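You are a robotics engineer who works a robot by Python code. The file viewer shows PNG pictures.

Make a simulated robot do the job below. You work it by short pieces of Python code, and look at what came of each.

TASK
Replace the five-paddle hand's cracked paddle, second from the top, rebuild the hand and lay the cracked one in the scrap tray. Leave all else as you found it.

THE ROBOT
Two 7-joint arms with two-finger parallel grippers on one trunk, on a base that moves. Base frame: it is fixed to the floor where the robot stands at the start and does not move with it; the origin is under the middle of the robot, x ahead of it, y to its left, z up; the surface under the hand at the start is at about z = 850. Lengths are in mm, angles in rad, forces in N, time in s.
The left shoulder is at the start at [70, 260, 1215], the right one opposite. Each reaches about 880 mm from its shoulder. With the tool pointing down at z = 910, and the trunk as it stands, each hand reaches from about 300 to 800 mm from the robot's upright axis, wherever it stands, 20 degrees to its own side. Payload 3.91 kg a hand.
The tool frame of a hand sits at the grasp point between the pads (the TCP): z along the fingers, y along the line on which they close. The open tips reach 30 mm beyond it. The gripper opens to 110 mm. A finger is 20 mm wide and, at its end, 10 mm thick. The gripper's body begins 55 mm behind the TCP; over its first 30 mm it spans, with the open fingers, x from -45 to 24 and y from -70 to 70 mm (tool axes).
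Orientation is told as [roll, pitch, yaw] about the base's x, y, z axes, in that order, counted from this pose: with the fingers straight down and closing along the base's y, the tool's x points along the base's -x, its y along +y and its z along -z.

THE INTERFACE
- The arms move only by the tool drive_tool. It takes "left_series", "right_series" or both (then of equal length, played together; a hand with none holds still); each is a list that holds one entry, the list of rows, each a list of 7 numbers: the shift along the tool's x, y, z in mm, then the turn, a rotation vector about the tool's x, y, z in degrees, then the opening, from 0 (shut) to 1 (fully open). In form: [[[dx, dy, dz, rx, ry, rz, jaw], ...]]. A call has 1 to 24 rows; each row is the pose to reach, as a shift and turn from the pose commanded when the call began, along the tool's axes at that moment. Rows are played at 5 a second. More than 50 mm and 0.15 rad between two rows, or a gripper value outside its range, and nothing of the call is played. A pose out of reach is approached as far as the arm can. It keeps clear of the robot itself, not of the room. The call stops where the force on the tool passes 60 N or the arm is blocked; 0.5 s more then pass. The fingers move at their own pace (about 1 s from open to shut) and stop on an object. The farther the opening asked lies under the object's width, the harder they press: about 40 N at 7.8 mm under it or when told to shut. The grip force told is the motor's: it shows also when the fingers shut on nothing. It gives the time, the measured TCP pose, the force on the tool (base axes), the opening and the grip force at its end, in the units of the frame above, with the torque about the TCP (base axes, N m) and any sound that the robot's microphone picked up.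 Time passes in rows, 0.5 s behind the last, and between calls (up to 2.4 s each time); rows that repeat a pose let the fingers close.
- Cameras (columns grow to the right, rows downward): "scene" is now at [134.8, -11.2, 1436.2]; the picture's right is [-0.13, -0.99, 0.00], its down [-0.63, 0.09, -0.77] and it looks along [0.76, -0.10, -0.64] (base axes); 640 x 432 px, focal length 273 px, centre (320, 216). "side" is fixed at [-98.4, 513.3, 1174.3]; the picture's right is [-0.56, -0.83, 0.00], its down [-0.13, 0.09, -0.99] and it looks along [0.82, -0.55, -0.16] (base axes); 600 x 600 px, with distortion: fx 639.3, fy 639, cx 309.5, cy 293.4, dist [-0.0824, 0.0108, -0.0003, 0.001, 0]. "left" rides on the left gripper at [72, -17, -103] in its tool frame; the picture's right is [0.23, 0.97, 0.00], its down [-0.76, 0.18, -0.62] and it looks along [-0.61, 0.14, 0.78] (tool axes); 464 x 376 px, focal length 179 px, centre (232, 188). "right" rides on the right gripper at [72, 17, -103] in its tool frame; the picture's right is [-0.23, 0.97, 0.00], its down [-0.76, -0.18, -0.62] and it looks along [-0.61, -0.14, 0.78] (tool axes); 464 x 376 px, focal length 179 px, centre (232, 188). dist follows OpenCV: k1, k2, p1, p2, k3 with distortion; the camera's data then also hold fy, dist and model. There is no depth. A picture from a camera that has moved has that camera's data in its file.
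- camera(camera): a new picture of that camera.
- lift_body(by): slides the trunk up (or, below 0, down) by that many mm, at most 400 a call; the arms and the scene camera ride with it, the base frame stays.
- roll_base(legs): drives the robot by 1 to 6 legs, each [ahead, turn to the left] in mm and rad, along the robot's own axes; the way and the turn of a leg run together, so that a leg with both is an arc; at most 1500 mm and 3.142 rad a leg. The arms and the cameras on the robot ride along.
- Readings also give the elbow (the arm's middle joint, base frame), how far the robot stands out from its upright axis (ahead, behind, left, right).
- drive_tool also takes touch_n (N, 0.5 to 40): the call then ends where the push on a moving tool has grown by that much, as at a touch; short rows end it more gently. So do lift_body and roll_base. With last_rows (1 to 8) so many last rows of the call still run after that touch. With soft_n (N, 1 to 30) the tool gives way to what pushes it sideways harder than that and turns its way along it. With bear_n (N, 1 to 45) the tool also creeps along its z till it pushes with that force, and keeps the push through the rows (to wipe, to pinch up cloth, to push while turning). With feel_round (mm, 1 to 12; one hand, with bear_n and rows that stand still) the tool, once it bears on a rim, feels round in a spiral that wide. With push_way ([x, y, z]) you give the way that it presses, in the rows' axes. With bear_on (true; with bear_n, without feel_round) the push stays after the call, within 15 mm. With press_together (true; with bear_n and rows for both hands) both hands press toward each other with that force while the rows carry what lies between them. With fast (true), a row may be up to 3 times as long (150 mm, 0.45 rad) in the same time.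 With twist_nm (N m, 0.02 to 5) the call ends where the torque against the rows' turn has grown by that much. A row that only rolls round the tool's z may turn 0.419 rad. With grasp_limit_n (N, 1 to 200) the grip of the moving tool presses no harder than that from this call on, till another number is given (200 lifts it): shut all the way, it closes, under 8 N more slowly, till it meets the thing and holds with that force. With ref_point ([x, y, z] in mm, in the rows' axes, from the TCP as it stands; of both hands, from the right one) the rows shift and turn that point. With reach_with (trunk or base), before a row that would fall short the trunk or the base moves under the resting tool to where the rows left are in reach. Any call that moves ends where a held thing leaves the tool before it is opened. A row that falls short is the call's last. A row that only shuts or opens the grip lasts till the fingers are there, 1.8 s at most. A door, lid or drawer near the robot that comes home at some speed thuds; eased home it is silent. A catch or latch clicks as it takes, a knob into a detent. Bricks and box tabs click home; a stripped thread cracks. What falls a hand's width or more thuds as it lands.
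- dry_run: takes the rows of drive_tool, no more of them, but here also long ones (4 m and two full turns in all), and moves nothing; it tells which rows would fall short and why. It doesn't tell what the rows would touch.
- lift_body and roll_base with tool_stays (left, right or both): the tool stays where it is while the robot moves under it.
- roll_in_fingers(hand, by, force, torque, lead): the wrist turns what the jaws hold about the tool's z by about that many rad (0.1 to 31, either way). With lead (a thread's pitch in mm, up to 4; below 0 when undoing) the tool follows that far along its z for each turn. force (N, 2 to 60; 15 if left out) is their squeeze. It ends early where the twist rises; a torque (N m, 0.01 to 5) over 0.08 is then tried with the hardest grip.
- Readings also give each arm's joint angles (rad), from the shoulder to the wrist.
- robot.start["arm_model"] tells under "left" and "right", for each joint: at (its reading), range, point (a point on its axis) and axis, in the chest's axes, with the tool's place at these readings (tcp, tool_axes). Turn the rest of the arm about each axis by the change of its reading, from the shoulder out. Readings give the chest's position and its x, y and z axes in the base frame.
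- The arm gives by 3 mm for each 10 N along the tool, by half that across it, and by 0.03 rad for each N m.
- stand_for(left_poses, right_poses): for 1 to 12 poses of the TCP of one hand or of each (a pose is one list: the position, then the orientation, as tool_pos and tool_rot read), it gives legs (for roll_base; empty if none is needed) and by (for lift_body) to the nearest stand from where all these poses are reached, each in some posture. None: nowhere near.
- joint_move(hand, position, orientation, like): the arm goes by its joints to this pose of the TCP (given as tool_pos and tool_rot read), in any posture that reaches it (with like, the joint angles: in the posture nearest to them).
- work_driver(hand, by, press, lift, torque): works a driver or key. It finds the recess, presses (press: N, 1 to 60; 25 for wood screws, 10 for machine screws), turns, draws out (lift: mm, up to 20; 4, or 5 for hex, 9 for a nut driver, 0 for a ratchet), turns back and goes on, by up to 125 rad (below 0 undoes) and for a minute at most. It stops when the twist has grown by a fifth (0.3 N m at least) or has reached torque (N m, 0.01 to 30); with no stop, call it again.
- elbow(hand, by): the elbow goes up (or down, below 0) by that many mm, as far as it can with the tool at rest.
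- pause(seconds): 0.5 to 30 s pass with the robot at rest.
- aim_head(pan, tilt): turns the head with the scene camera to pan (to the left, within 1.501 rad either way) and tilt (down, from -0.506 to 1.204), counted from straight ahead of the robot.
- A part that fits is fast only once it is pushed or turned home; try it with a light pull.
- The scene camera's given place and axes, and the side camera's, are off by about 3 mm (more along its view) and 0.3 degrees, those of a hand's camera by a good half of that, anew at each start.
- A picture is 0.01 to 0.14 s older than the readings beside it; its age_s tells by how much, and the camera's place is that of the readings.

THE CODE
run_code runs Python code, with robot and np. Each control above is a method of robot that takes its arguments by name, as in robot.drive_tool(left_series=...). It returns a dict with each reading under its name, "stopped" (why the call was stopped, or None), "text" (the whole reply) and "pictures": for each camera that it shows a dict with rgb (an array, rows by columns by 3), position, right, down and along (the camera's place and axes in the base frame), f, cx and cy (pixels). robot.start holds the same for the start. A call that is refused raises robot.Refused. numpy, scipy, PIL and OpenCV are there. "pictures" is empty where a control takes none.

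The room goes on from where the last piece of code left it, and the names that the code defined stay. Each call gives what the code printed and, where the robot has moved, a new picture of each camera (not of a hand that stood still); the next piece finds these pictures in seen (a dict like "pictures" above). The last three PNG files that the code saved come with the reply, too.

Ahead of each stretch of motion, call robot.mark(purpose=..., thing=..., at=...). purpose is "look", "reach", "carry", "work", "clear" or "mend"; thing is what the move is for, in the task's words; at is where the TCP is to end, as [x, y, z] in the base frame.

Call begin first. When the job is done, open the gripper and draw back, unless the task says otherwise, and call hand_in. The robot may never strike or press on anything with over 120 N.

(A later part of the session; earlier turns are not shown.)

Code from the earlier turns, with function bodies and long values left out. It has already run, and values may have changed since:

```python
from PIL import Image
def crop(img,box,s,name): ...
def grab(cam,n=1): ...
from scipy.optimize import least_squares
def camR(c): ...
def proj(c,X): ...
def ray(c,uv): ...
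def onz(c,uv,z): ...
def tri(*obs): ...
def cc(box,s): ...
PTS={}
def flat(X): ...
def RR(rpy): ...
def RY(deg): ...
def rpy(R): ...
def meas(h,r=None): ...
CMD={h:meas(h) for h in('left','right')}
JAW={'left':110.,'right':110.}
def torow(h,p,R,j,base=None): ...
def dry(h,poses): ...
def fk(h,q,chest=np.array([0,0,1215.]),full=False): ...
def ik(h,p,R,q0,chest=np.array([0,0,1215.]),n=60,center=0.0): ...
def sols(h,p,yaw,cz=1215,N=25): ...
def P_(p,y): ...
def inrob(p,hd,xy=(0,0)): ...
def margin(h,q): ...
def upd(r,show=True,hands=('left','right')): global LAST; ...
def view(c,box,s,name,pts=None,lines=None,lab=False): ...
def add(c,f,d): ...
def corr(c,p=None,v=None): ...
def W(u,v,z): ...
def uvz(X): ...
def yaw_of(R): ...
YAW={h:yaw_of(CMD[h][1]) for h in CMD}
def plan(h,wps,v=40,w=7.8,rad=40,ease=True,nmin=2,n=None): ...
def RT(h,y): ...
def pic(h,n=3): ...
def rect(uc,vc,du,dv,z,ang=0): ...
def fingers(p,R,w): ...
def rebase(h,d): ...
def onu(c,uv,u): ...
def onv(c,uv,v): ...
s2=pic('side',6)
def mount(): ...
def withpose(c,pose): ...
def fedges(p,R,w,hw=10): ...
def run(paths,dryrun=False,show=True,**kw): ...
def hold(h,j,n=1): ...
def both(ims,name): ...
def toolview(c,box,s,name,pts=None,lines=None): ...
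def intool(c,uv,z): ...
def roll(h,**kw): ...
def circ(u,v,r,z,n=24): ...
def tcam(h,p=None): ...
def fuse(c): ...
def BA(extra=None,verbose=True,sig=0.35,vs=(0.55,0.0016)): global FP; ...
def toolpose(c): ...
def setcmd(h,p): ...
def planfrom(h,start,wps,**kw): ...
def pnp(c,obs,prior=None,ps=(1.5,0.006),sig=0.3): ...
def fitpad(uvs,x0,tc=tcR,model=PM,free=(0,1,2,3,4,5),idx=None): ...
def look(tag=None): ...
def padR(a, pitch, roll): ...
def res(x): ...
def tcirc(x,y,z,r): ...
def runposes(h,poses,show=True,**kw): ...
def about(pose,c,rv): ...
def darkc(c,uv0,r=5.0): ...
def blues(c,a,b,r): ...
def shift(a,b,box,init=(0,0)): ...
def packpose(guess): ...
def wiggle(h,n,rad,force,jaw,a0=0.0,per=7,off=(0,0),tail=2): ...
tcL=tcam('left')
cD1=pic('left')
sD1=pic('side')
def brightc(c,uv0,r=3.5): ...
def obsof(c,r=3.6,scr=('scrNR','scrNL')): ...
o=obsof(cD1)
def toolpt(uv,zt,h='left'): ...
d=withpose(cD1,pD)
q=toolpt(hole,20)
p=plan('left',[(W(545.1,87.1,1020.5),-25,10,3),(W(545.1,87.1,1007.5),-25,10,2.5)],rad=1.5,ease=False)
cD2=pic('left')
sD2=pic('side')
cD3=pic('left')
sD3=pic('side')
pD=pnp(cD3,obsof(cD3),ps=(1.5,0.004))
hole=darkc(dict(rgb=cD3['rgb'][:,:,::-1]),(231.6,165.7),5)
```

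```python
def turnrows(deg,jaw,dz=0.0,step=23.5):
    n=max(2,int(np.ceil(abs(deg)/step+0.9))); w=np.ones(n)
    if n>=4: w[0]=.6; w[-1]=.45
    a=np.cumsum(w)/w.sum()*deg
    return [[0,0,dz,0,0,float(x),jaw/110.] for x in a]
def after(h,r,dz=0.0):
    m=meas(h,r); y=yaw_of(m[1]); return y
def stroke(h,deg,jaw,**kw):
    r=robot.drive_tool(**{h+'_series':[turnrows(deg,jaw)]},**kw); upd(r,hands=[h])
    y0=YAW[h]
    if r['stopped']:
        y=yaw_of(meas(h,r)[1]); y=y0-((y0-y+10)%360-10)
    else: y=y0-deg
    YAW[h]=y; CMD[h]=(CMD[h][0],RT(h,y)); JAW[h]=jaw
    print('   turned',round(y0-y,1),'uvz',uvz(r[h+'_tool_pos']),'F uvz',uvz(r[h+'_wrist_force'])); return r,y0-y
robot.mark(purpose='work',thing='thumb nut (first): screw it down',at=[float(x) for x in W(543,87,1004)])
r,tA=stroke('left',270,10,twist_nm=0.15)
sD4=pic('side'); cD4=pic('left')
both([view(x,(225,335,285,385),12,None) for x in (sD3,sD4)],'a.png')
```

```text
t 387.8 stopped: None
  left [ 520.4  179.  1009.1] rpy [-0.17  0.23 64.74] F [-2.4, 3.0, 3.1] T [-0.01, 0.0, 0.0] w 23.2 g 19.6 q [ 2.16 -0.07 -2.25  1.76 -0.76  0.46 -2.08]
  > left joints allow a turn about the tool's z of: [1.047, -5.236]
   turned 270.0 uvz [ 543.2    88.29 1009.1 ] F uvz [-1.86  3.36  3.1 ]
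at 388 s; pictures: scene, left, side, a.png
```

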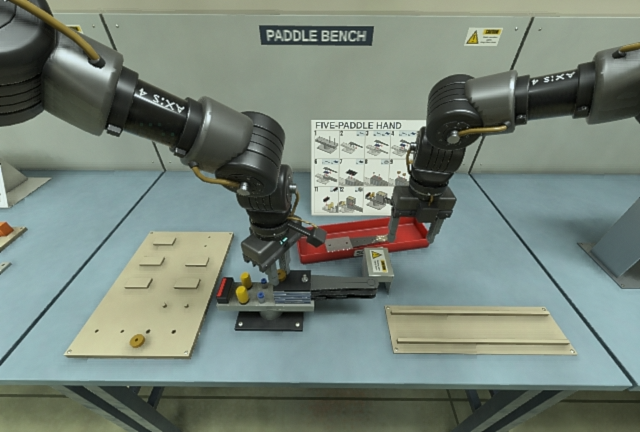

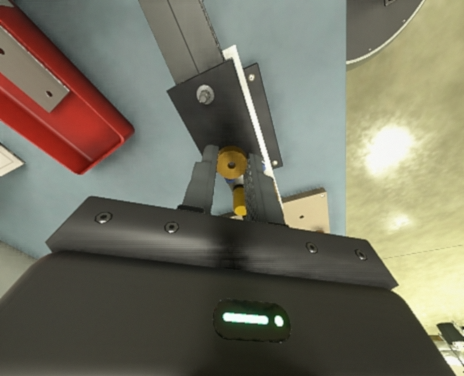

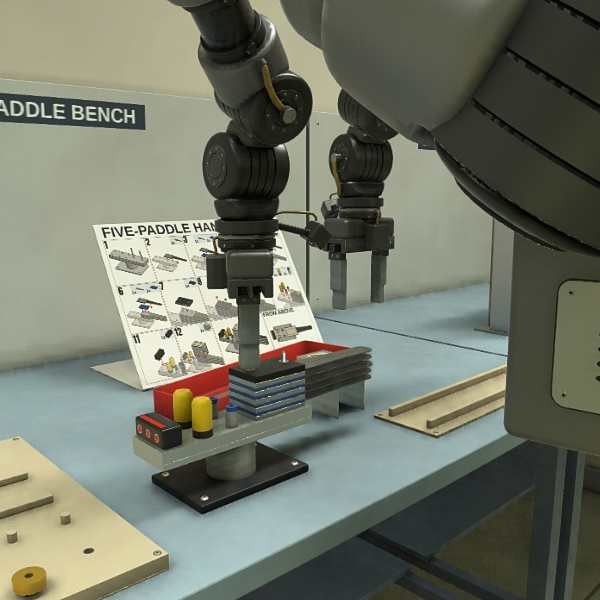

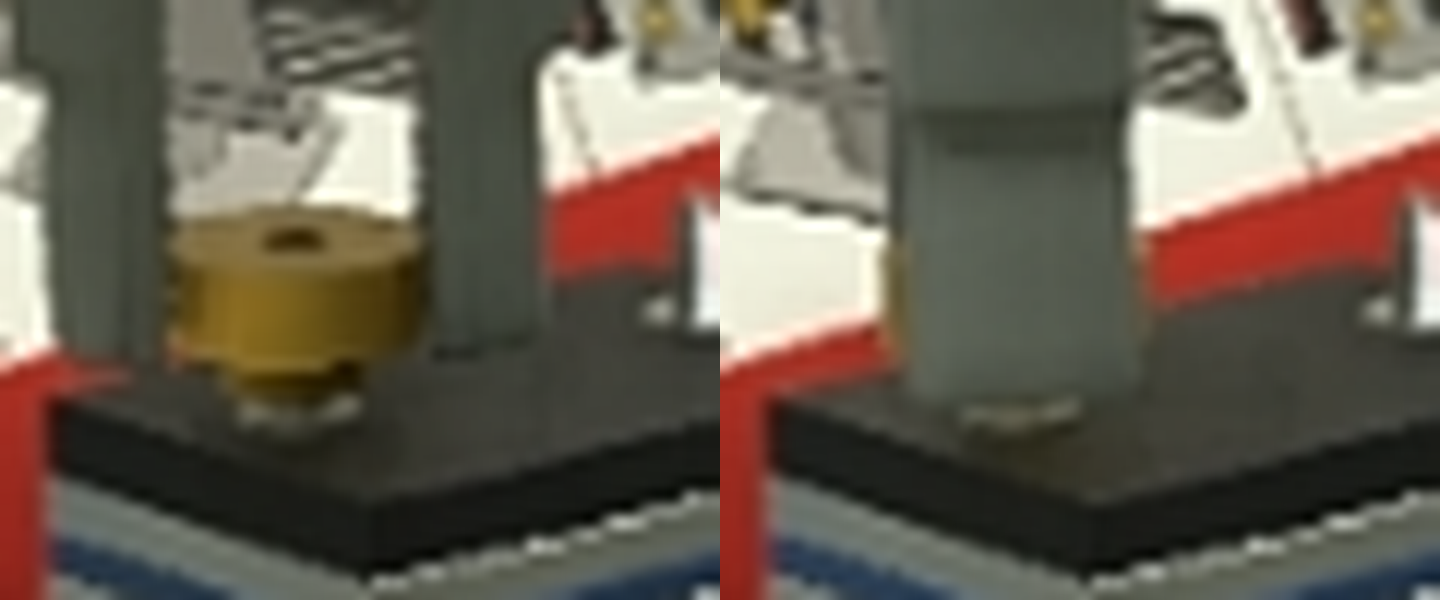

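```python
def back(h,deg,dz=0.0,op=33,shut=10,d=(0,0),**kw):
    R=CMD[h][1]; s=R.T@W(d[0],d[1],-dz)
    rows=[[0,0,0,0,0,0,op/110.]]+turnrows(-deg,op)
    last=rows[-1][5]
    rows+=[[float(s[0]),float(s[1]),float(s[2]),0,0,last,op/110.]]
    if shut is not None: rows+=[[float(s[0]),float(s[1]),float(s[2]),0,0,last,shut/110.]]
    r=robot.drive_tool(**{h+'_series':[rows]},**kw); upd(r,hands=[h])
    YAW[h]+=deg; CMD[h]=(CMD[h][0]+W(d[0],d[1],-dz),RT(h,YAW[h])); JAW[h]=op if shut is None else shut
    print('   uvz',uvz(r[h+'_tool_pos']),'F uvz',uvz(r[h+'_wrist_force'])); return r
r=back('left',260,0.0)
cD5=pic('left'); sD5=pic('side')
print('hole px',darkc(dict(rgb=cD5['rgb'][:,:,::-1]),(231.6,165.7),5))
pD=pnp(cD5,obsof(cD5),ps=(1.5,0.004))
both([view(x,(225,335,285,385),12,None) for x in (sD3,sD5)],'a.png')
if not r['stopped'] and np.linalg.norm(r['left_wrist_force'])<8:
    r,t_=stroke('left',260,10,twist_nm=0.15); tA+=t_; print('total',tA)
```

```text
t 392.2 stopped: None
  left [ 520.5  176.8 1008.5] rpy [  0.17  -0.11 -35.07] F [-2.7, -0.6, -0.1] T [0.02, 0.05, 0.05] w 24.5 g 17.0 q [ 1.93  0.04 -1.89  1.7  -1.22  0.32  2.31]
  > left joints allow a turn about the tool's z of: [5.585, -0.698]
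   uvz [ 542.92   86.1  1008.5 ] F uvz [-2.76 -0.13 -0.1 ]
hole px [231.62 165.29]
 pnp [ 542.94   86.85 1006.79] rpy [  0.35  -0.23 -35.09] res [ 0.  -0.  -0.2 -0.3  0.   0.2  0.2  0.1]
t 395.1 stopped: None
  left [ 520.7  179.2 1007.2] rpy [ 0.    0.   64.52] F [-2.8, 1.9, -0.8] T [0.0, -0.02, 0.05] w 23.3 g 16.6 q [ 2.15 -0.07 -2.25  1.76 -0.77  0.45 -2.09]
  > left joints allow a turn about the tool's z of: [1.047, -5.236]
   turned 260.0 uvz [ 543.53   88.43 1007.2 ] F uvz [-2.44  2.35 -0.8 ]
total 530.0
at 395 s; pictures: scene, side, a.png
```

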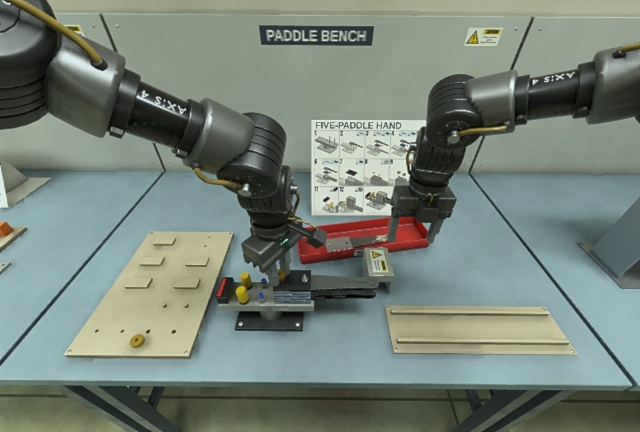

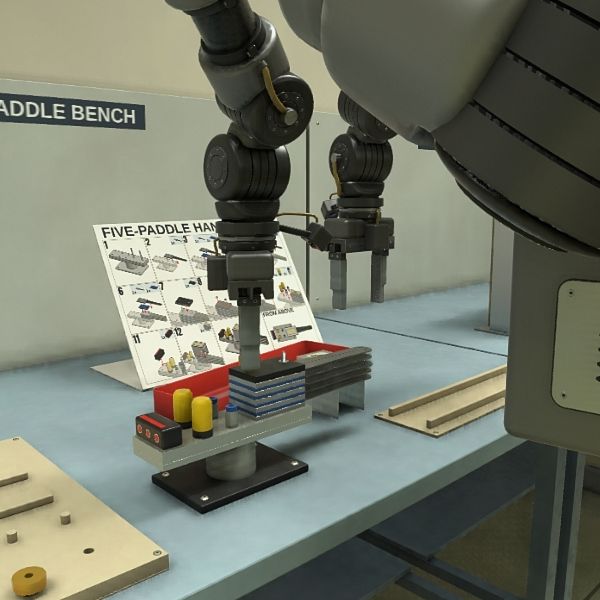

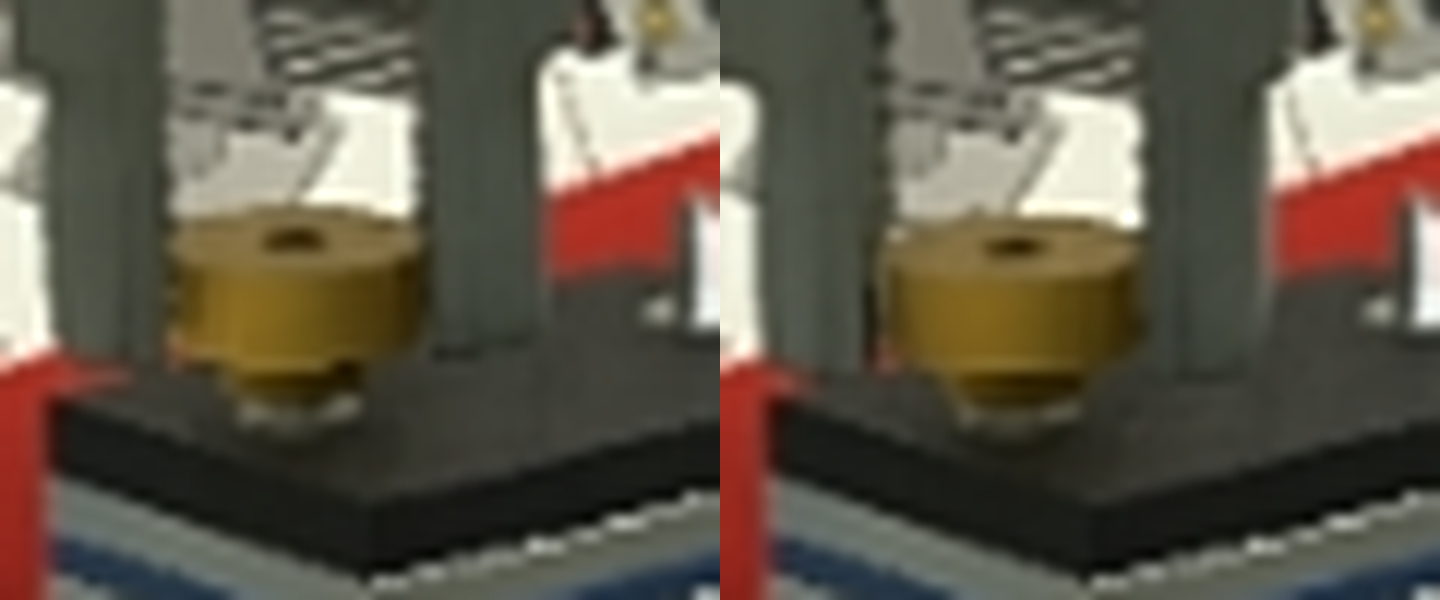

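```python
sA_=[]
for i in range(2):
    r=back('left',260,0.7,d=(-0.3,0.15) if i==0 else (0,0))
    sA_.append(pic('side'))
    if r['stopped'] or np.linalg.norm(r['left_wrist_force'])>9: break
    r,t_=stroke('left',260,10,twist_nm=0.15); tA+=t_; print('total',tA)
    if r['stopped']: break
both([view(x,(225,335,275,385),10,None) for x in [sD5]+sA_+[s2]],'a.png')
```

```text
t 399.6 stopped: None
  left [ 520.8  177.7 1006.6] rpy [  0.    -0.52 -34.95] F [-1.3, -0.5, -0.2] T [0.0, 0.02, 0.0] w 24.6 g 18.5 q [ 1.92  0.05 -1.87  1.71 -1.24  0.3   2.31]
  > left joints allow a turn about the tool's z of: [5.585, -0.698]
   uvz [ 543.37   86.94 1006.6 ] F uvz [-1.37 -0.27 -0.2 ]
t 402.4 stopped: None
  left [ 518.8  178.8 1007.2] rpy [ 0.    0.23 64.8 ] F [-2.7, -0.2, -0.8] T [-0.12, 0.0, 0.01] w 23.2 g 19.0 q [ 2.15 -0.06 -2.24  1.76 -0.78  0.45 -2.09]
  > left joints allow a turn about the tool's z of: [1.047, -5.236]
   turned 260.0 uvz [ 541.59   88.36 1007.2 ] F uvz [-2.69  0.26 -0.8 ]
total 790.0
t 407.4 stopped: None
  left [ 520.1  178.6 1007.7] rpy [  0.11  -0.17 -34.84] F [-0.5, 0.5, 3.1] T [0.03, 0.01, 0.0] w 24.5 g 17.7 q [ 1.96  0.04 -1.92  1.71 -1.19  0.33  2.33]
  > left joints allow a turn about the tool's z of: [5.585, -0.698]
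   uvz [ 542.83   87.94 1007.7 ] F uvz [-0.41  0.58  3.1 ]
t 410.2 stopped: None
  left [ 520.8  177.7 1005.7] rpy [-0.11  0.29 64.8 ] F [-1.8, 0.6, -0.2] T [-0.04, 0.05, 0.02] w 23.5 g 18.0 q [ 2.15 -0.07 -2.24  1.76 -0.77  0.45 -2.08]
  > left joints allow a turn about the tool's z of: [1.047, -5.236]
   turned 260.0 uvz [ 543.37   86.94 1005.7 ] F uvz [-1.67  0.9  -0.2 ]
total 1050.0
at 410 s; pictures: scene, side, a.png
```

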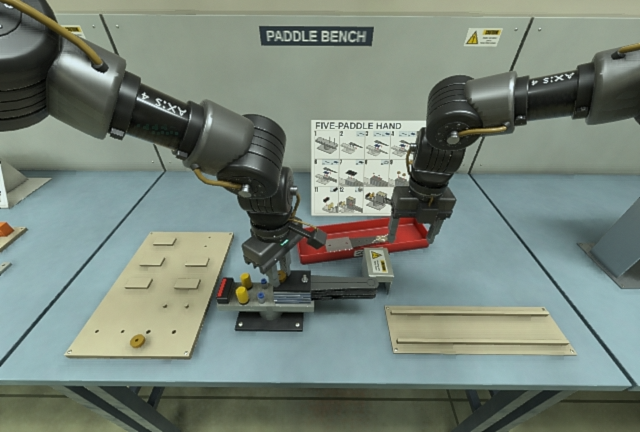

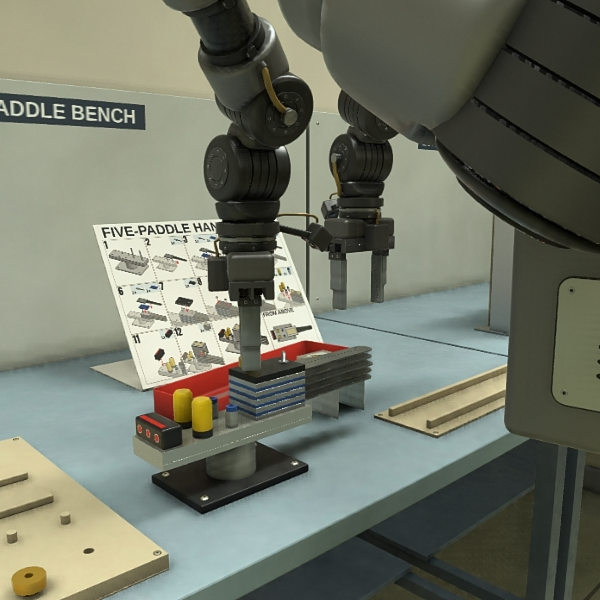

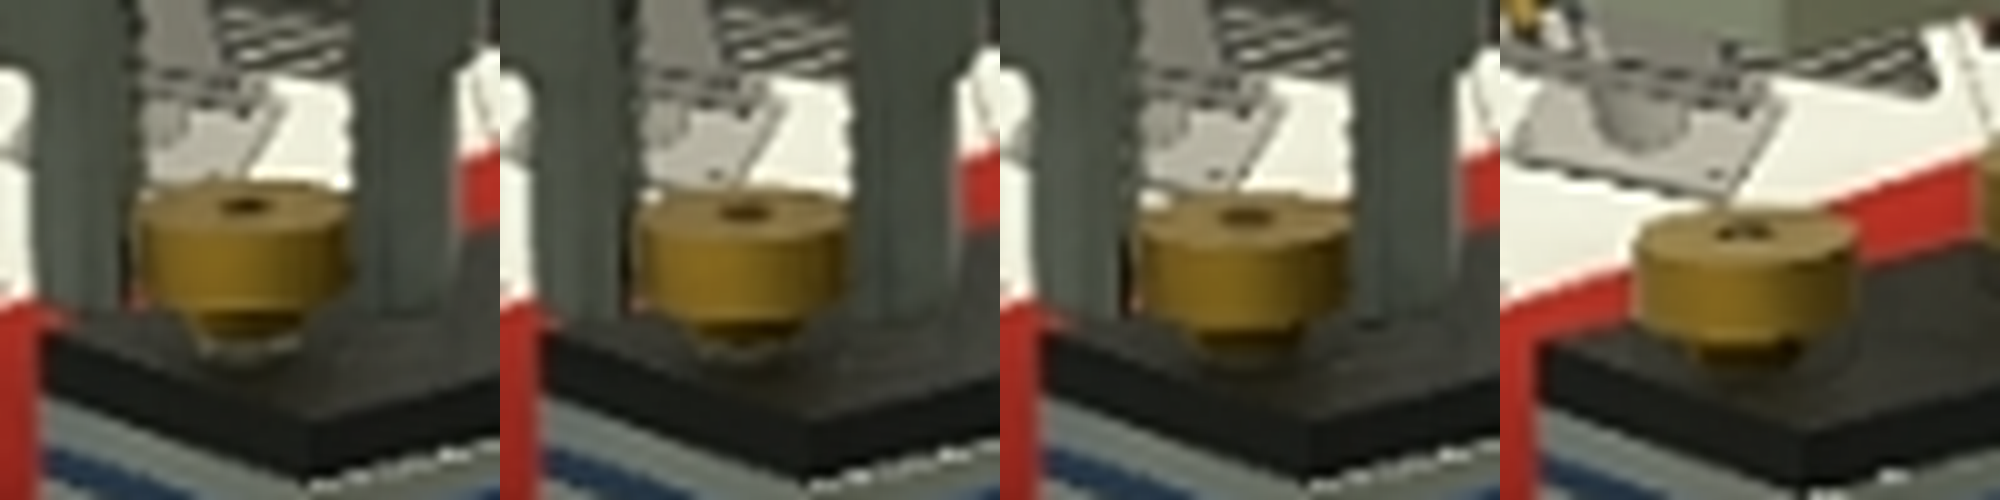

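```python
sNow=pic('side')
names=['s2','sL3','sL4','sA','sB1','sB4','sB','sD1','sNow']
for n in names:
    x=globals()[n]; out=[]
    for box in [(232,376,252,392),(262,380,282,392),(285,373,303,386),(335,349,372,380),(140,440,200,470)]:
        try: out.append(np.round(shift(s2,x,box)[0],2))
        except Exception as e: out.append(None)
    print(n,out)
ims=[view(globals()[n],(222,340,312,425),5,None) for n in ['s2','sL3','sA','sB','sD1','sNow']]
Image.fromarray(np.vstack([np.hstack(ims[:3]),np.hstack(ims[3:])])).save('a.png')
```

```text
s2 [array([0., 0.]), array([0., 0.]), array([0., 0.]), array([0., 0.]), array([0., 0.])]
sL3 [array([-0.35, -0.89]), array([-1.32, -0.17]), array([-0.27,  0.08]), array([0.43, 0.65]), array([ 0.24, -0.04])]
sL4 [array([-0.36, -0.9 ]), array([-1.47, -0.14]), array([-0.25,  0.11]), array([0.4 , 0.68]), array([ 0.23, -0.11])]
sA [array([-0.26, -0.84]), array([-1.47, -0.16]), array([-0.23,  0.05]), array([0.49, 0.66]), array([ 0.58, -0.04])]
sB1 [array([-0.37, -0.89]), array([-1.43, -0.12]), array([-0.3 ,  0.04]), array([0.35, 0.67]), array([ 0.18, -0.12])]
sB4 [array([-0.3, -1. ]), array([ 0.6 , -0.99]), array([ 1.17, -0.97]), array([ 0.1 , -0.43]), array([ 0.17, -0.1 ])]
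sB [array([-0.11, -0.9 ]), array([ 0.81, -1.06]), array([ 0.8 , -0.87]), array([ 0.25, -0.44]), array([ 0.03, -0.12])]
sD1 [array([ 0.12, -0.99]), None, array([ 0.88, -0.98]), array([ 0.22, -0.48]), array([ 0.24, -0.11])]
sNow [array([1.71, 0.02]), array([-1.54, -0.18]), array([ 0.89, -0.88]), array([ 0.08, -0.66]), array([ 0.24, -0.08])]
at 410 s; pictures: a.png
```

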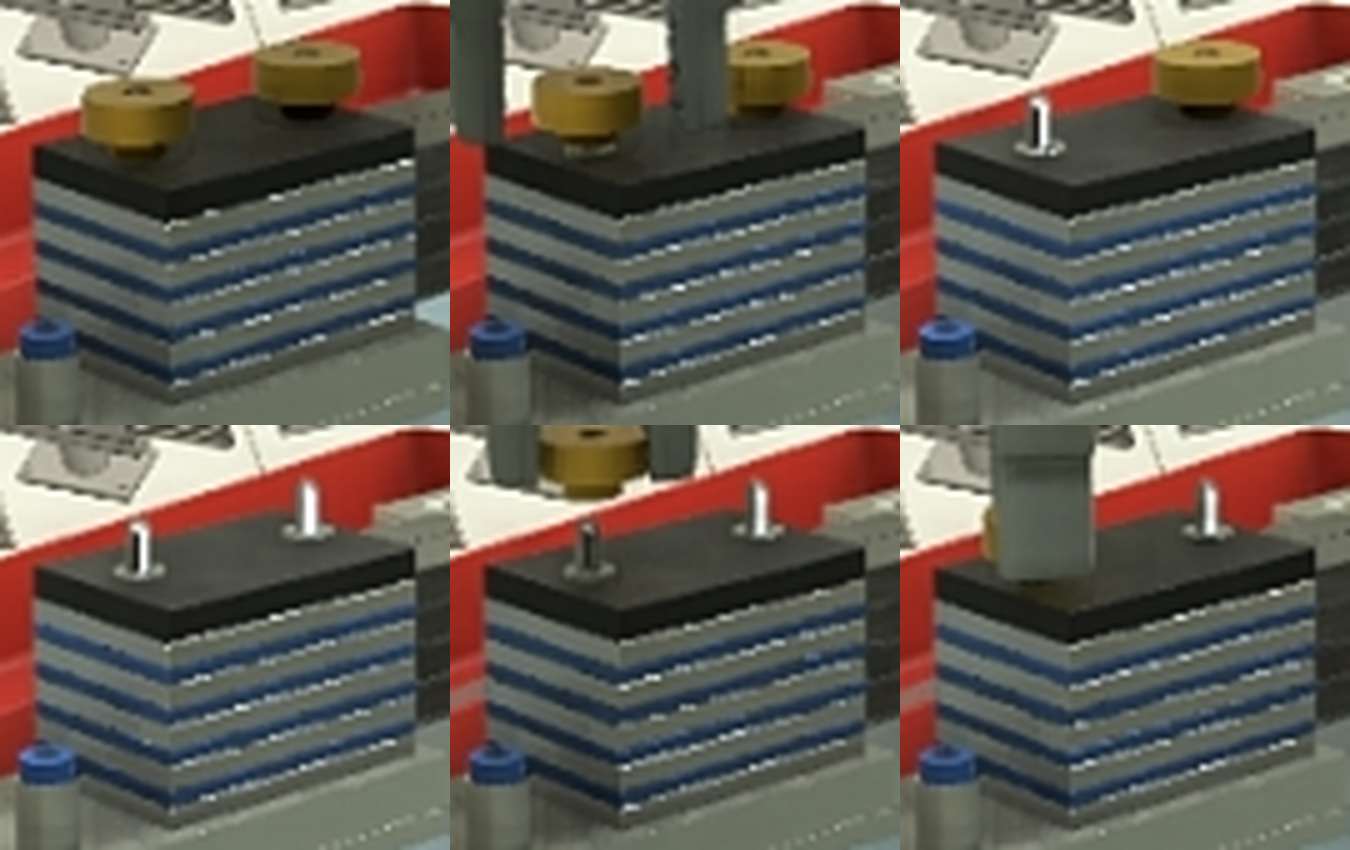

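```python
sA_=[]
for i in range(2):
    r=back('left',260,0.7)
    sA_.append(pic('side'))
    if r['stopped'] or np.linalg.norm(r['left_wrist_force'])>9: break
    r,t_=stroke('left',260,10,twist_nm=0.15); tA+=t_; print('total',tA)
    if r['stopped']: break
sA_.append(pic('side'))
both([view(x,(225,335,275,385),10,None) for x in sA_+[s2]],'a.png')
```

```text
t 414.6 stopped: None
  left [ 521.5  177.8 1005.5] rpy [ -0.11  -0.11 -35.12] F [-0.5, -2.5, 0.2] T [-0.03, -0.01, 0.02] w 24.5 g 19.6 q [ 1.95  0.04 -1.92  1.71 -1.19  0.33  2.32]
  > left joints allow a turn about the tool's z of: [5.585, -0.698]
   uvz [ 544.08   86.92 1005.5 ] F uvz [-0.92 -2.38  0.2 ]
t 417.7 stopped: None
  left [ 520.3  180.  1005.2] rpy [-0.11 -0.23 64.97] F [-3.5, 2.1, -0.4] T [0.0, 0.14, 0.12] w 24.4 g 18.9 q [ 2.14 -0.06 -2.23  1.76 -0.8   0.44 -2.09]
  > left joints allow a turn about the tool's z of: [1.047, -5.236]
   turned 260.0 uvz [ 543.27   89.29 1005.2 ] F uvz [-3.09  2.66 -0.4 ]
total 1310.0
t 422.0 stopped: None
  left [ 521.1  177.8 1005.9] rpy [  0.    -0.34 -35.18] F [-0.3, 0.4, 0.3] T [0.03, 0.01, 0.0] w 24.7 g 18.7 q [ 1.95  0.03 -1.92  1.71 -1.18  0.33  2.32]
  > left joints allow a turn about the tool's z of: [5.585, -0.698]
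   uvz [ 543.68   86.98 1005.9 ] F uvz [-0.23  0.45  0.3 ]
t 424.7 stopped: stopped in row 7 (left hand): the torque grew by the amount asked; the commanded pose is now the measured one
  left [ 520.9  178.4 1004.8] rpy [   0.11   -0.06 -163.69] F [-0.8, 0.4, 1.3] T [0.06, -0.01, -0.02] w 23.3 g 19.5 q [ 2.12 -0.04 -2.19  1.75 -0.84  0.43  0.19]
  > left joints allow a turn about the tool's z of: [3.316, -2.967]
  > stopped in row 7 (left hand): the torque grew by the amount asked; the commanded pose is now the measured one
   turned 128.7 uvz [ 543.59   87.61 1004.8 ] F uvz [-0.72  0.53  1.3 ]
total 1438.6940420688761
at 425 s; pictures: scene, left, side, a.png
```

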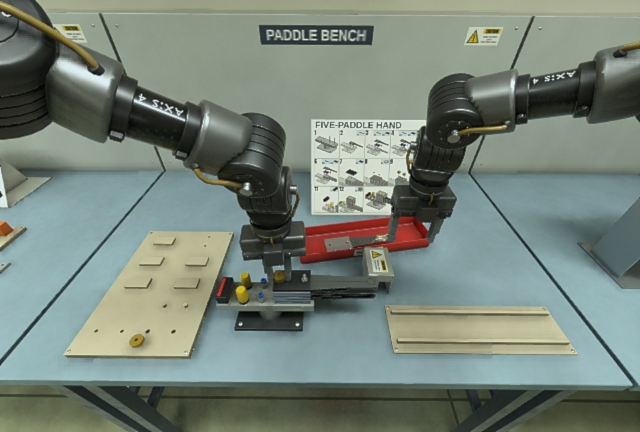

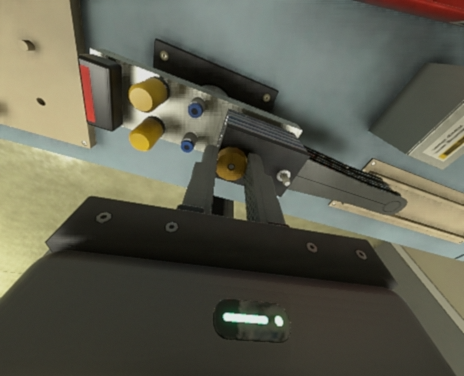

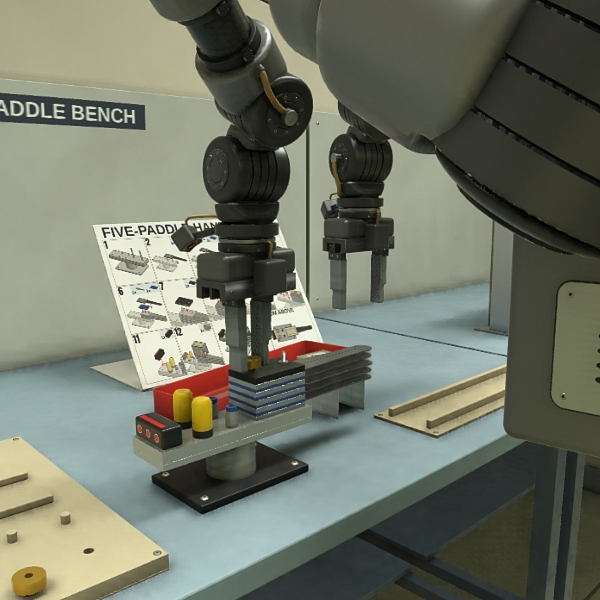

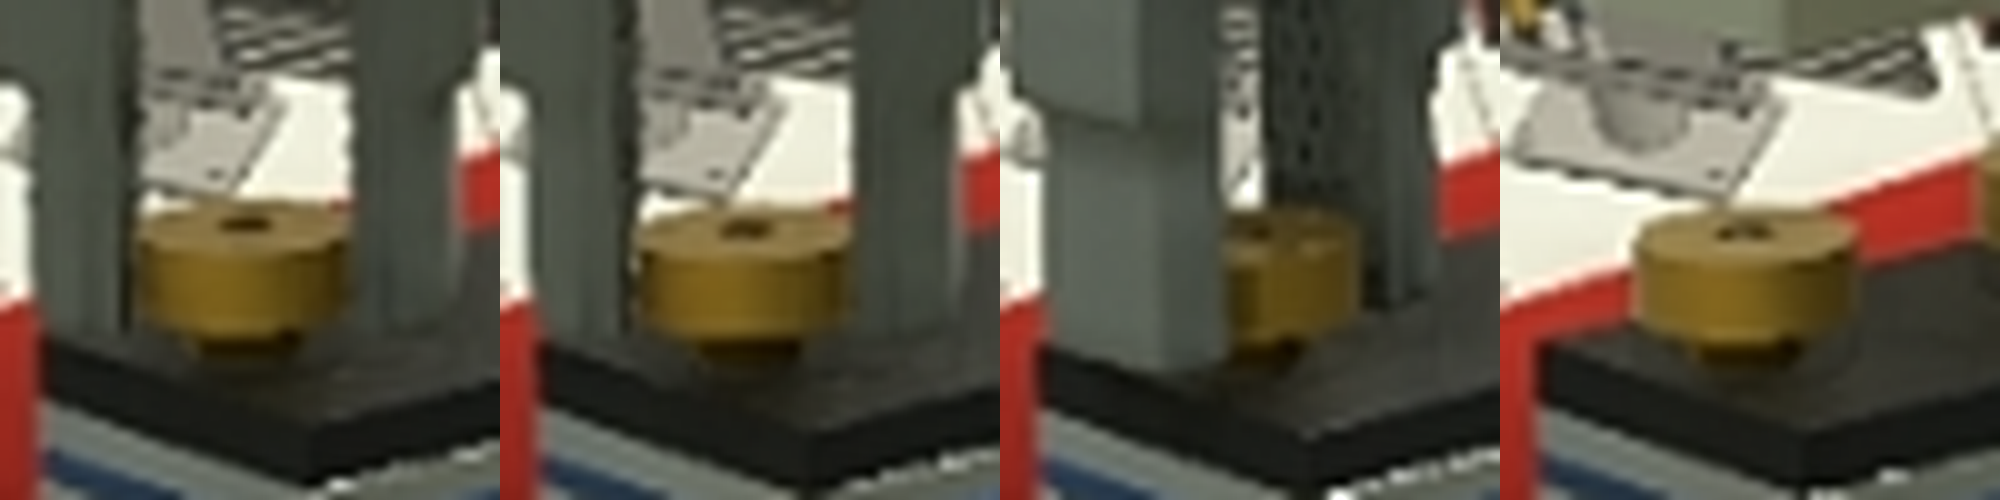

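```python
CMD['left']=(W(543.4,87.4,1004.8),CMD['left'][1])
def tighten(h,deg,tw,step=3.0,jaw=10,lim=200):
    n=int(np.ceil(deg/step)); rows=[[0,0,0,0,0,0,jaw/110.]]+[[0,0,0,0,0,float(a),jaw/110.] for a in np.linspace(0,deg,n+1)[1:]]
    y0=yaw_of(meas(h)[1])
    r=robot.drive_tool(**{h+'_series':[rows]},twist_nm=tw,grasp_limit_n=lim); upd(r,hands=[h])
    y=yaw_of(meas(h,r)[1]); d=(y0-y+20)%360-20
    YAW[h]-=(d if r['stopped'] else deg); CMD[h]=(CMD[h][0],RT(h,YAW[h])); JAW[h]=jaw
    print('   turned',round(d,1),'uvz',uvz(r[h+'_tool_pos']),'F uvz',uvz(r[h+'_wrist_force'])); return r,d
robot.mark(purpose='work',thing='thumb nut (first): tighten',at=[float(x) for x in W(543,87,1004)])
c0=pic('left'); s0=pic('side')
r,t_=tighten('left',66,0.45); tA+=t_
c1_=pic('left'); s1_=pic('side')
both([view(x,(200,135,270,195),8,None) for x in (c0,c1_)],'a.png')
both([view(x,(222,340,382,425),5,None) for x in (s1_,s2)],'b.png')
```

```text
t 425.7 stopped: stopped in row 4 (left hand): the torque grew by the amount asked; the commanded pose is now the measured one
  left [ 521.3  178.4 1004.8] rpy [   0.06   -0.06 -164.61] F [-0.6, 0.6, 1.2] T [-0.01, -0.01, 0.04] w 23.4 g 39.4 q [ 2.12 -0.04 -2.19  1.75 -0.85  0.43  0.17]
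  > left joints allow a turn about the tool's z of: [3.316, -2.967]
  > stopped in row 4 (left hand): the torque grew by the amount asked; the commanded pose is now the measured one
   turned 0.9 uvz [ 543.98   87.54 1004.8 ] F uvz [-0.49  0.69  1.2 ]
at 426 s; pictures: scene, side, a.png, b.png
```

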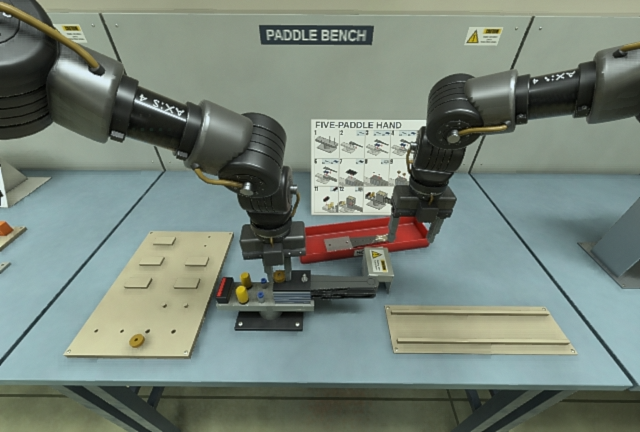

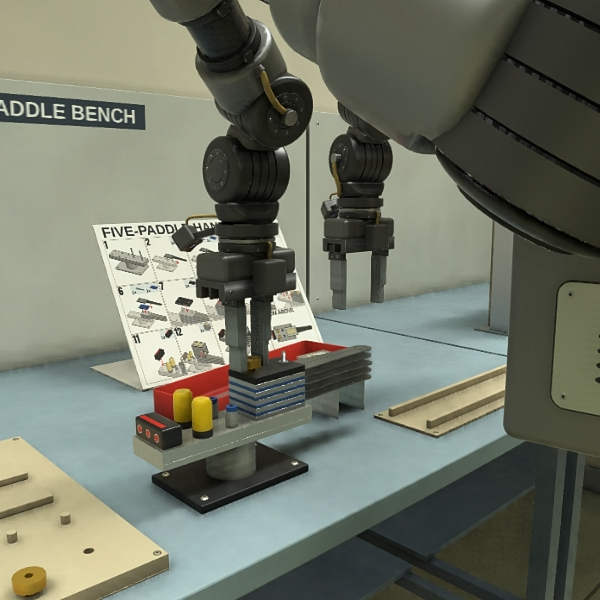

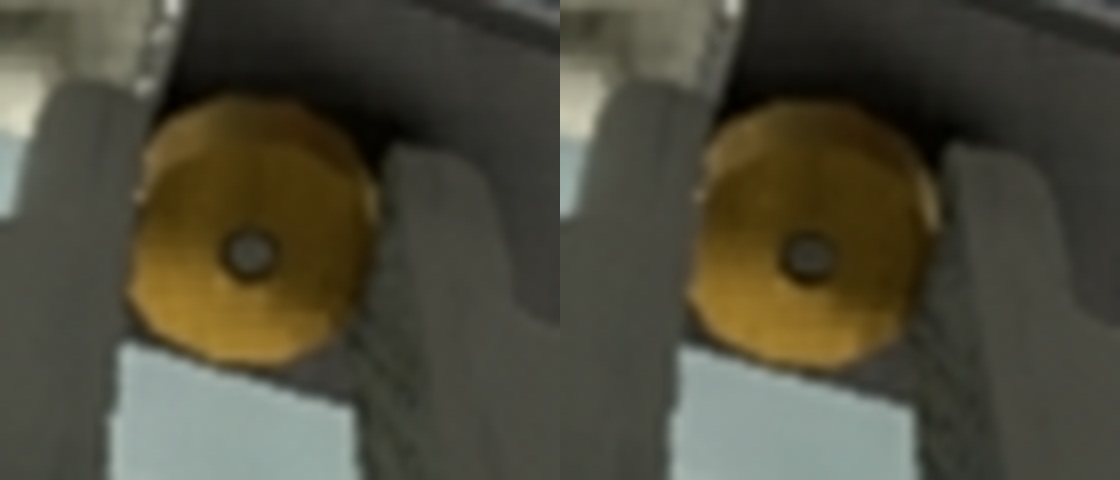

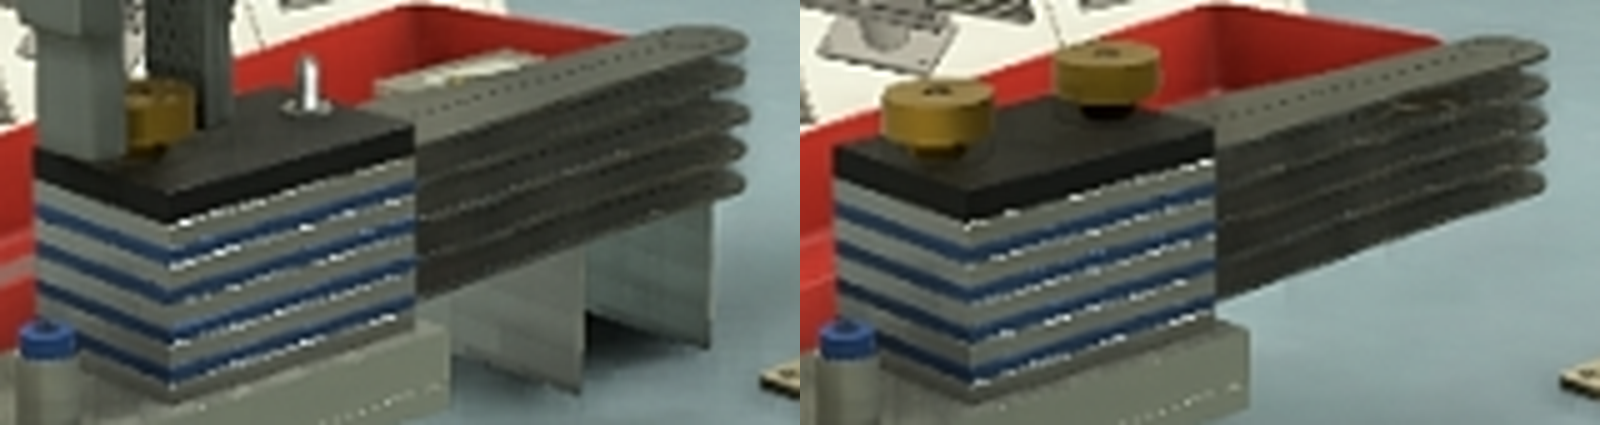

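```python
robot.mark(purpose='reach',thing='thumb nut (second) on the parts board',at=[float(x) for x in W(457.5,377.6,899)])
CMD['left']=(W(543.4,87.4,1004.8),CMD['left'][1])
y0=YAW['left']; print(y0)
p=hold('left',38,1)
p+=planfrom('left',p[-1],[(W(543.4,87.4,1045),y0+8,38,22),(W(500,240,1045),-110,38,34),(W(458.5,377.4,975),-57,38,34),(W(458.5,377.4,922),-55,38,22)],rad=[18,60,30])
r=run({'left':p},dryrun=True)
if 'every row is in reach' in r['text']:
    r=run({'left':p})
    cE1=pic('left'); sE1=pic('side')
    view(cE1,(132,60,362,260),4,'a.png',dict(nut=W(457.5,377.6,879.3),h1=PTS['h1'],h2=PTS['h2'],h3=PTS['h3']),lab=True)
    both([view(x,(222,340,382,425),5,None) for x in (sE1,s2)],'b.png')
```

```text
-164.61077454108553
19 rows; every row is in reach
t 430.1 stopped: None
  left [389.7 449.8 920.3] rpy [ -0.11   0.   -55.29] F [-0.3, -0.7, 0.3] T [0.01, -0.03, -0.01] w 38.1 g 0.1 q [ 1.9   0.79 -2.18  2.11 -1.14  0.02  1.55]
  > left joints allow a turn about the tool's z of: [4.538, -1.396]
   left cmd uvz [458.5 377.4 922. ] meas uvz [460.24 377.31 920.3 ] rot err(mrad, tool) [2.   0.01 5.07] F uvz [-0.41 -0.64  0.3 ]
at 430 s; pictures: scene, left, side, a.png, b.png
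```

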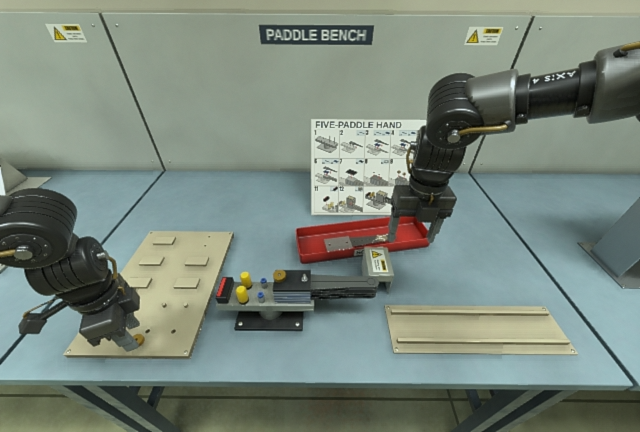

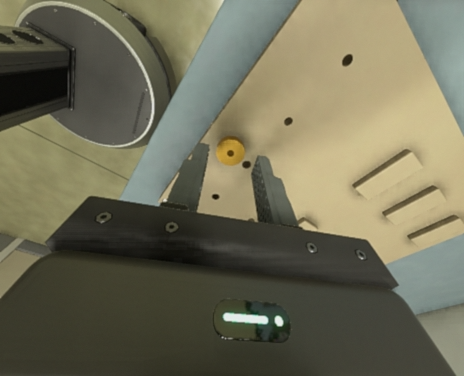

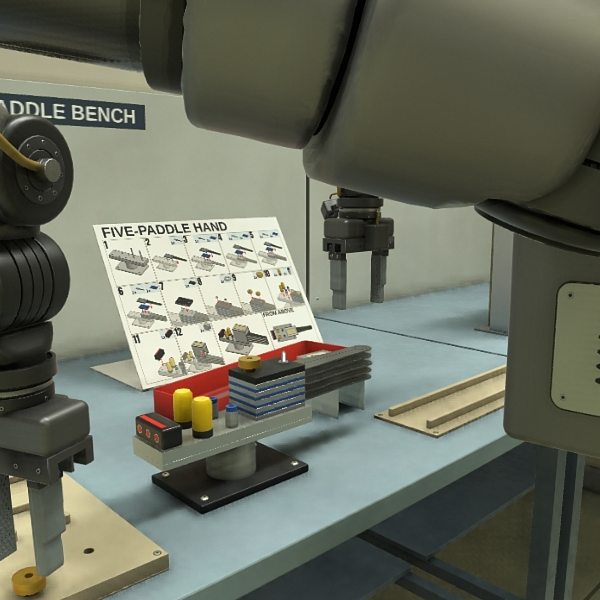

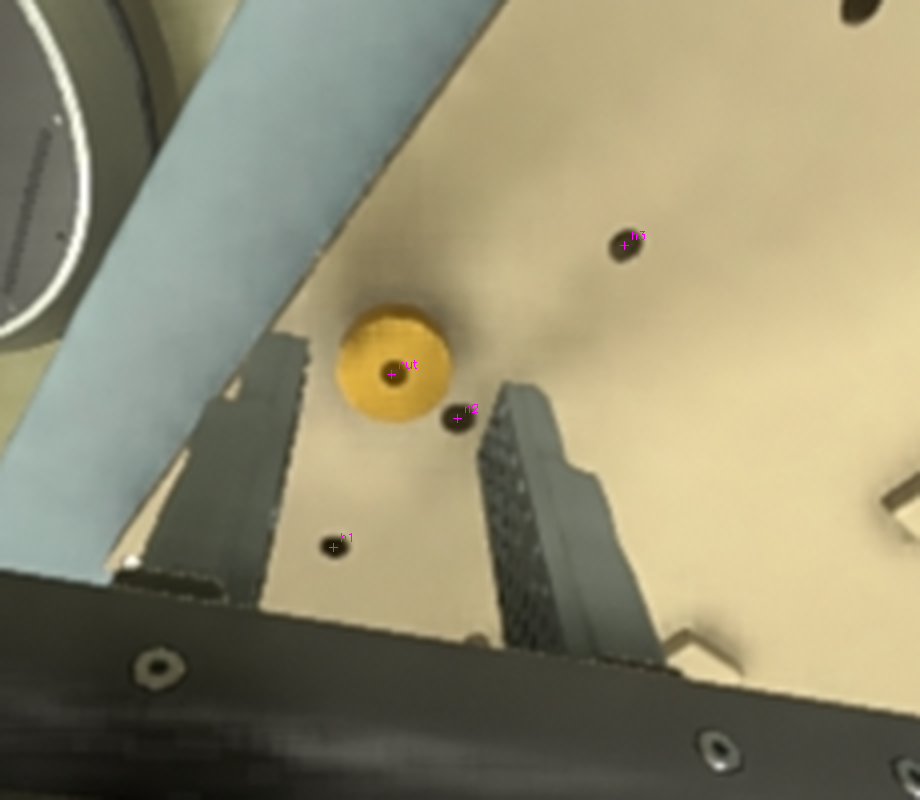

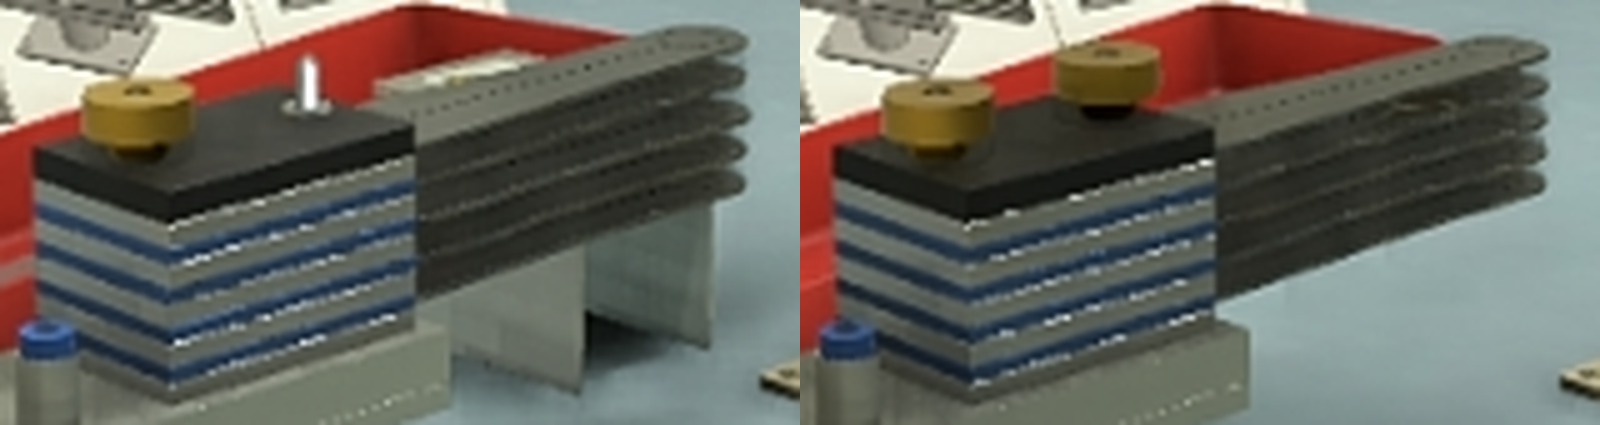

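```python
cE1=pic('left'); k=corr(cE1)
o=[(PTS[n],darkc(dict(rgb=cE1['rgb'][:,:,::-1]),proj(k,PTS[n]),6)) for n in ('h1','h2','h3')]
pE=pnp(cE1,o,ps=(1.0,0.002))
hole=darkc(dict(rgb=cE1['rgb'][:,:,::-1]),(230.5,153.3),5.5); print(hole)
d=withpose(cE1,pE); s_=least_squares(lambda x: proj(corr(d),W(x[0],x[1],879.3))-hole,[457,377]); nb=s_.x; print('nut B',nb)
off=uvz(pE[0])-uvz(CMD['left'][0]); print('true-cmd',off)
tgt=np.r_[nb,899.3]-off; print(tgt)
assert np.linalg.norm(off)<5
robot.mark(purpose='reach',thing='thumb nut (second)',at=[float(x) for x in W(nb[0],nb[1],899.3)])
p=plan('left',[(W(tgt[0],tgt[1],910),-55,36,9),(W(*tgt),-55,33,7)],rad=5)
p+=[np.r_[p[-1][:4],10]]
r=run({'left':p},grasp_limit_n=20)
cE2=pic('left')
hole=darkc(dict(rgb=cE2['rgb'][:,:,::-1]),(231.6,165.7),5); print('hole px',hole,[toolpt(hole,z) for z in (19,20,21)])
k=corr(cE2)
toolview(cE2,(190,125,290,205),8,'a.png',[np.array([0,0,20.]),np.array([0,0,34.])])
```

```text
pnp [459.05 378.17 919.92] rpy [ -0.13   0.02 -55.3 ] res [-0.1  0.  -0.  -0.1  0.1 -0. ]
[230.62 153.42]
nut B [457.64 378.09]
true-cmd [ 0.55  0.77 -2.08]
[457.09 377.32 901.38]
t 432.2 stopped: None
  left [387.8 451.1 901.9] rpy [ -0.23   0.   -55.29] F [0.7, -0.3, -0.2] T [-0.01, 0.03, 0.01] w 24.6 g 17.9 q [ 1.85  0.78 -2.19  2.09 -1.11 -0.02  1.53]
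  > left joints allow a turn about the tool's z of: [4.538, -1.396]
   left cmd uvz [457.09 377.32 901.38] meas uvz [458.59 378.91 901.9 ] rot err(mrad, tool) [4.   0.01 5.07] F uvz [ 0.64 -0.41 -0.2 ]
hole px [231.09 165.91] [array([ 1.02, -0.85, 19.  ]), array([ 0.43, -0.72, 20.  ]), array([-0.17, -0.59, 21.  ])]
at 432 s; pictures: scene, left, side, a.png
```

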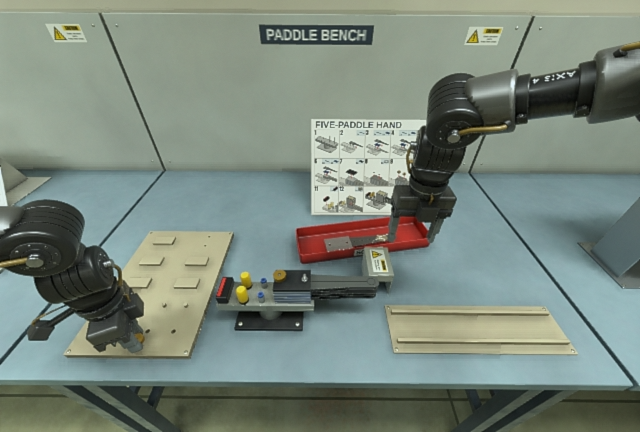

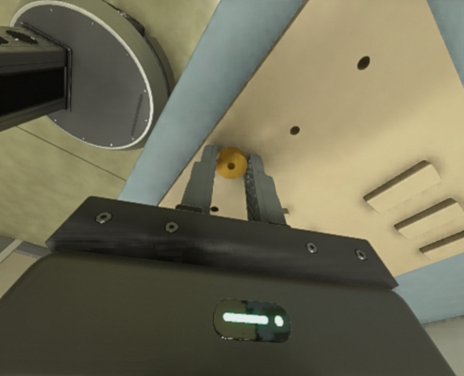

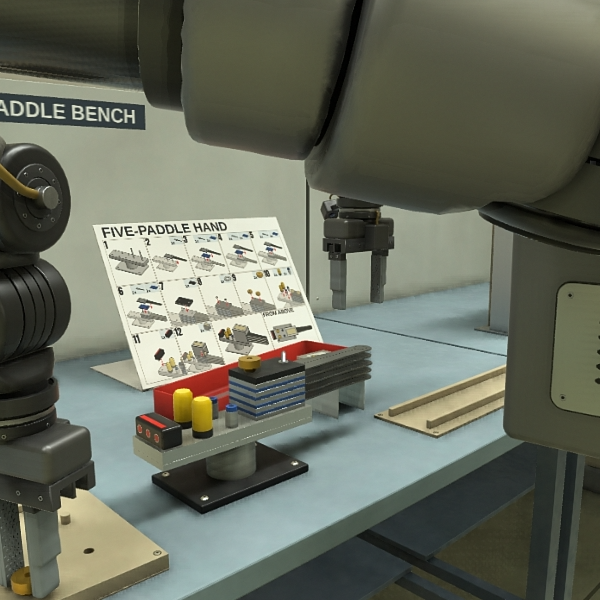

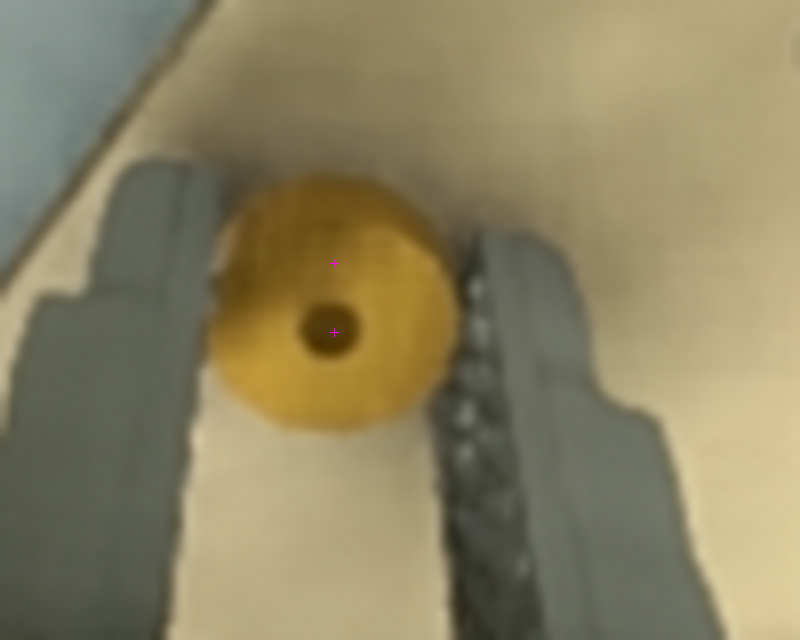

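```python
robot.mark(purpose='carry',thing='thumb nut (second) back onto its stud',at=[float(x) for x in W(542.7,36.2,1010)])
p=plan('left',[(W(457.1,377.3,1000),-52,10,28),(W(520,170,1052),-35,10,40),(W(543.6,36.2,1050),-25,10,36),(W(543.6,36.2,1024),-25,10,14)],rad=[50,50,14])
r=run({'left':p},dryrun=True)
if 'every row is in reach' in r['text']:
    r=run({'left':p})
    cE3=pic('left'); sE3=pic('side')
    o=obsof(cE3,3.4); pE=pnp(cE3,o,ps=(1.5,0.004))
    hole=darkc(dict(rgb=cE3['rgb'][:,:,::-1]),(231.6,165.7),5); print('hole px',hole)
    for zt in (19.,20,21): 
        q=toolpt(hole,zt); print(zt,q,'nut bottom uvz',uvz(pE[0]+pE[1]@(q+[0,0,15])))
    view(withpose(cE3,pE),(200,20,380,190),5.5,'a.png',PTS,lab=True)
    q=toolpt(hole,21)
    view(sE3,(235,315,315,385),14,'b.png',[PTS['studA'],PTS['studB'],pE[0]+pE[1]@q,pE[0]+pE[1]@(q+[0,0,15])])
```

```text
16 rows; every row is in reach
t 435.9 stopped: None
  left [ 530.6  127.7 1024.5] rpy [ -0.34   0.06 -25.15] F [-0.8, -0.3, -0.5] T [0.0, 0.01, 0.0] w 24.5 g 17.8 q [ 1.98 -0.09 -1.89  1.6  -1.2   0.4   2.52]
  > left joints allow a turn about the tool's z of: [4.189, -0.524]
   left cmd uvz [ 543.6   36.2 1024. ] meas uvz [ 544.56   36.   1024.5 ] rot err(mrad, tool) [6.   1.01 2.66] F uvz [-0.84 -0.16 -0.5 ]
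 pnp [ 543.75   36.3  1022.58] rpy [ -0.14  -0.01 -25.17] res [-0.  -0.1 -0.2 -0.3  0.   0.2  0.3  0.1]
hole px [231.22 166.57]
19.0 [ 0.45 -0.62 19.  ] nut bottom uvz [542.98  35.98 988.58]
20 [-0.15 -0.48 20.  ] nut bottom uvz [543.54  35.75 987.58]
21 [-0.74 -0.35 21.  ] nut bottom uvz [544.11  35.51 986.58]
at 436 s; pictures: scene, left, side, a.png, b.png
```

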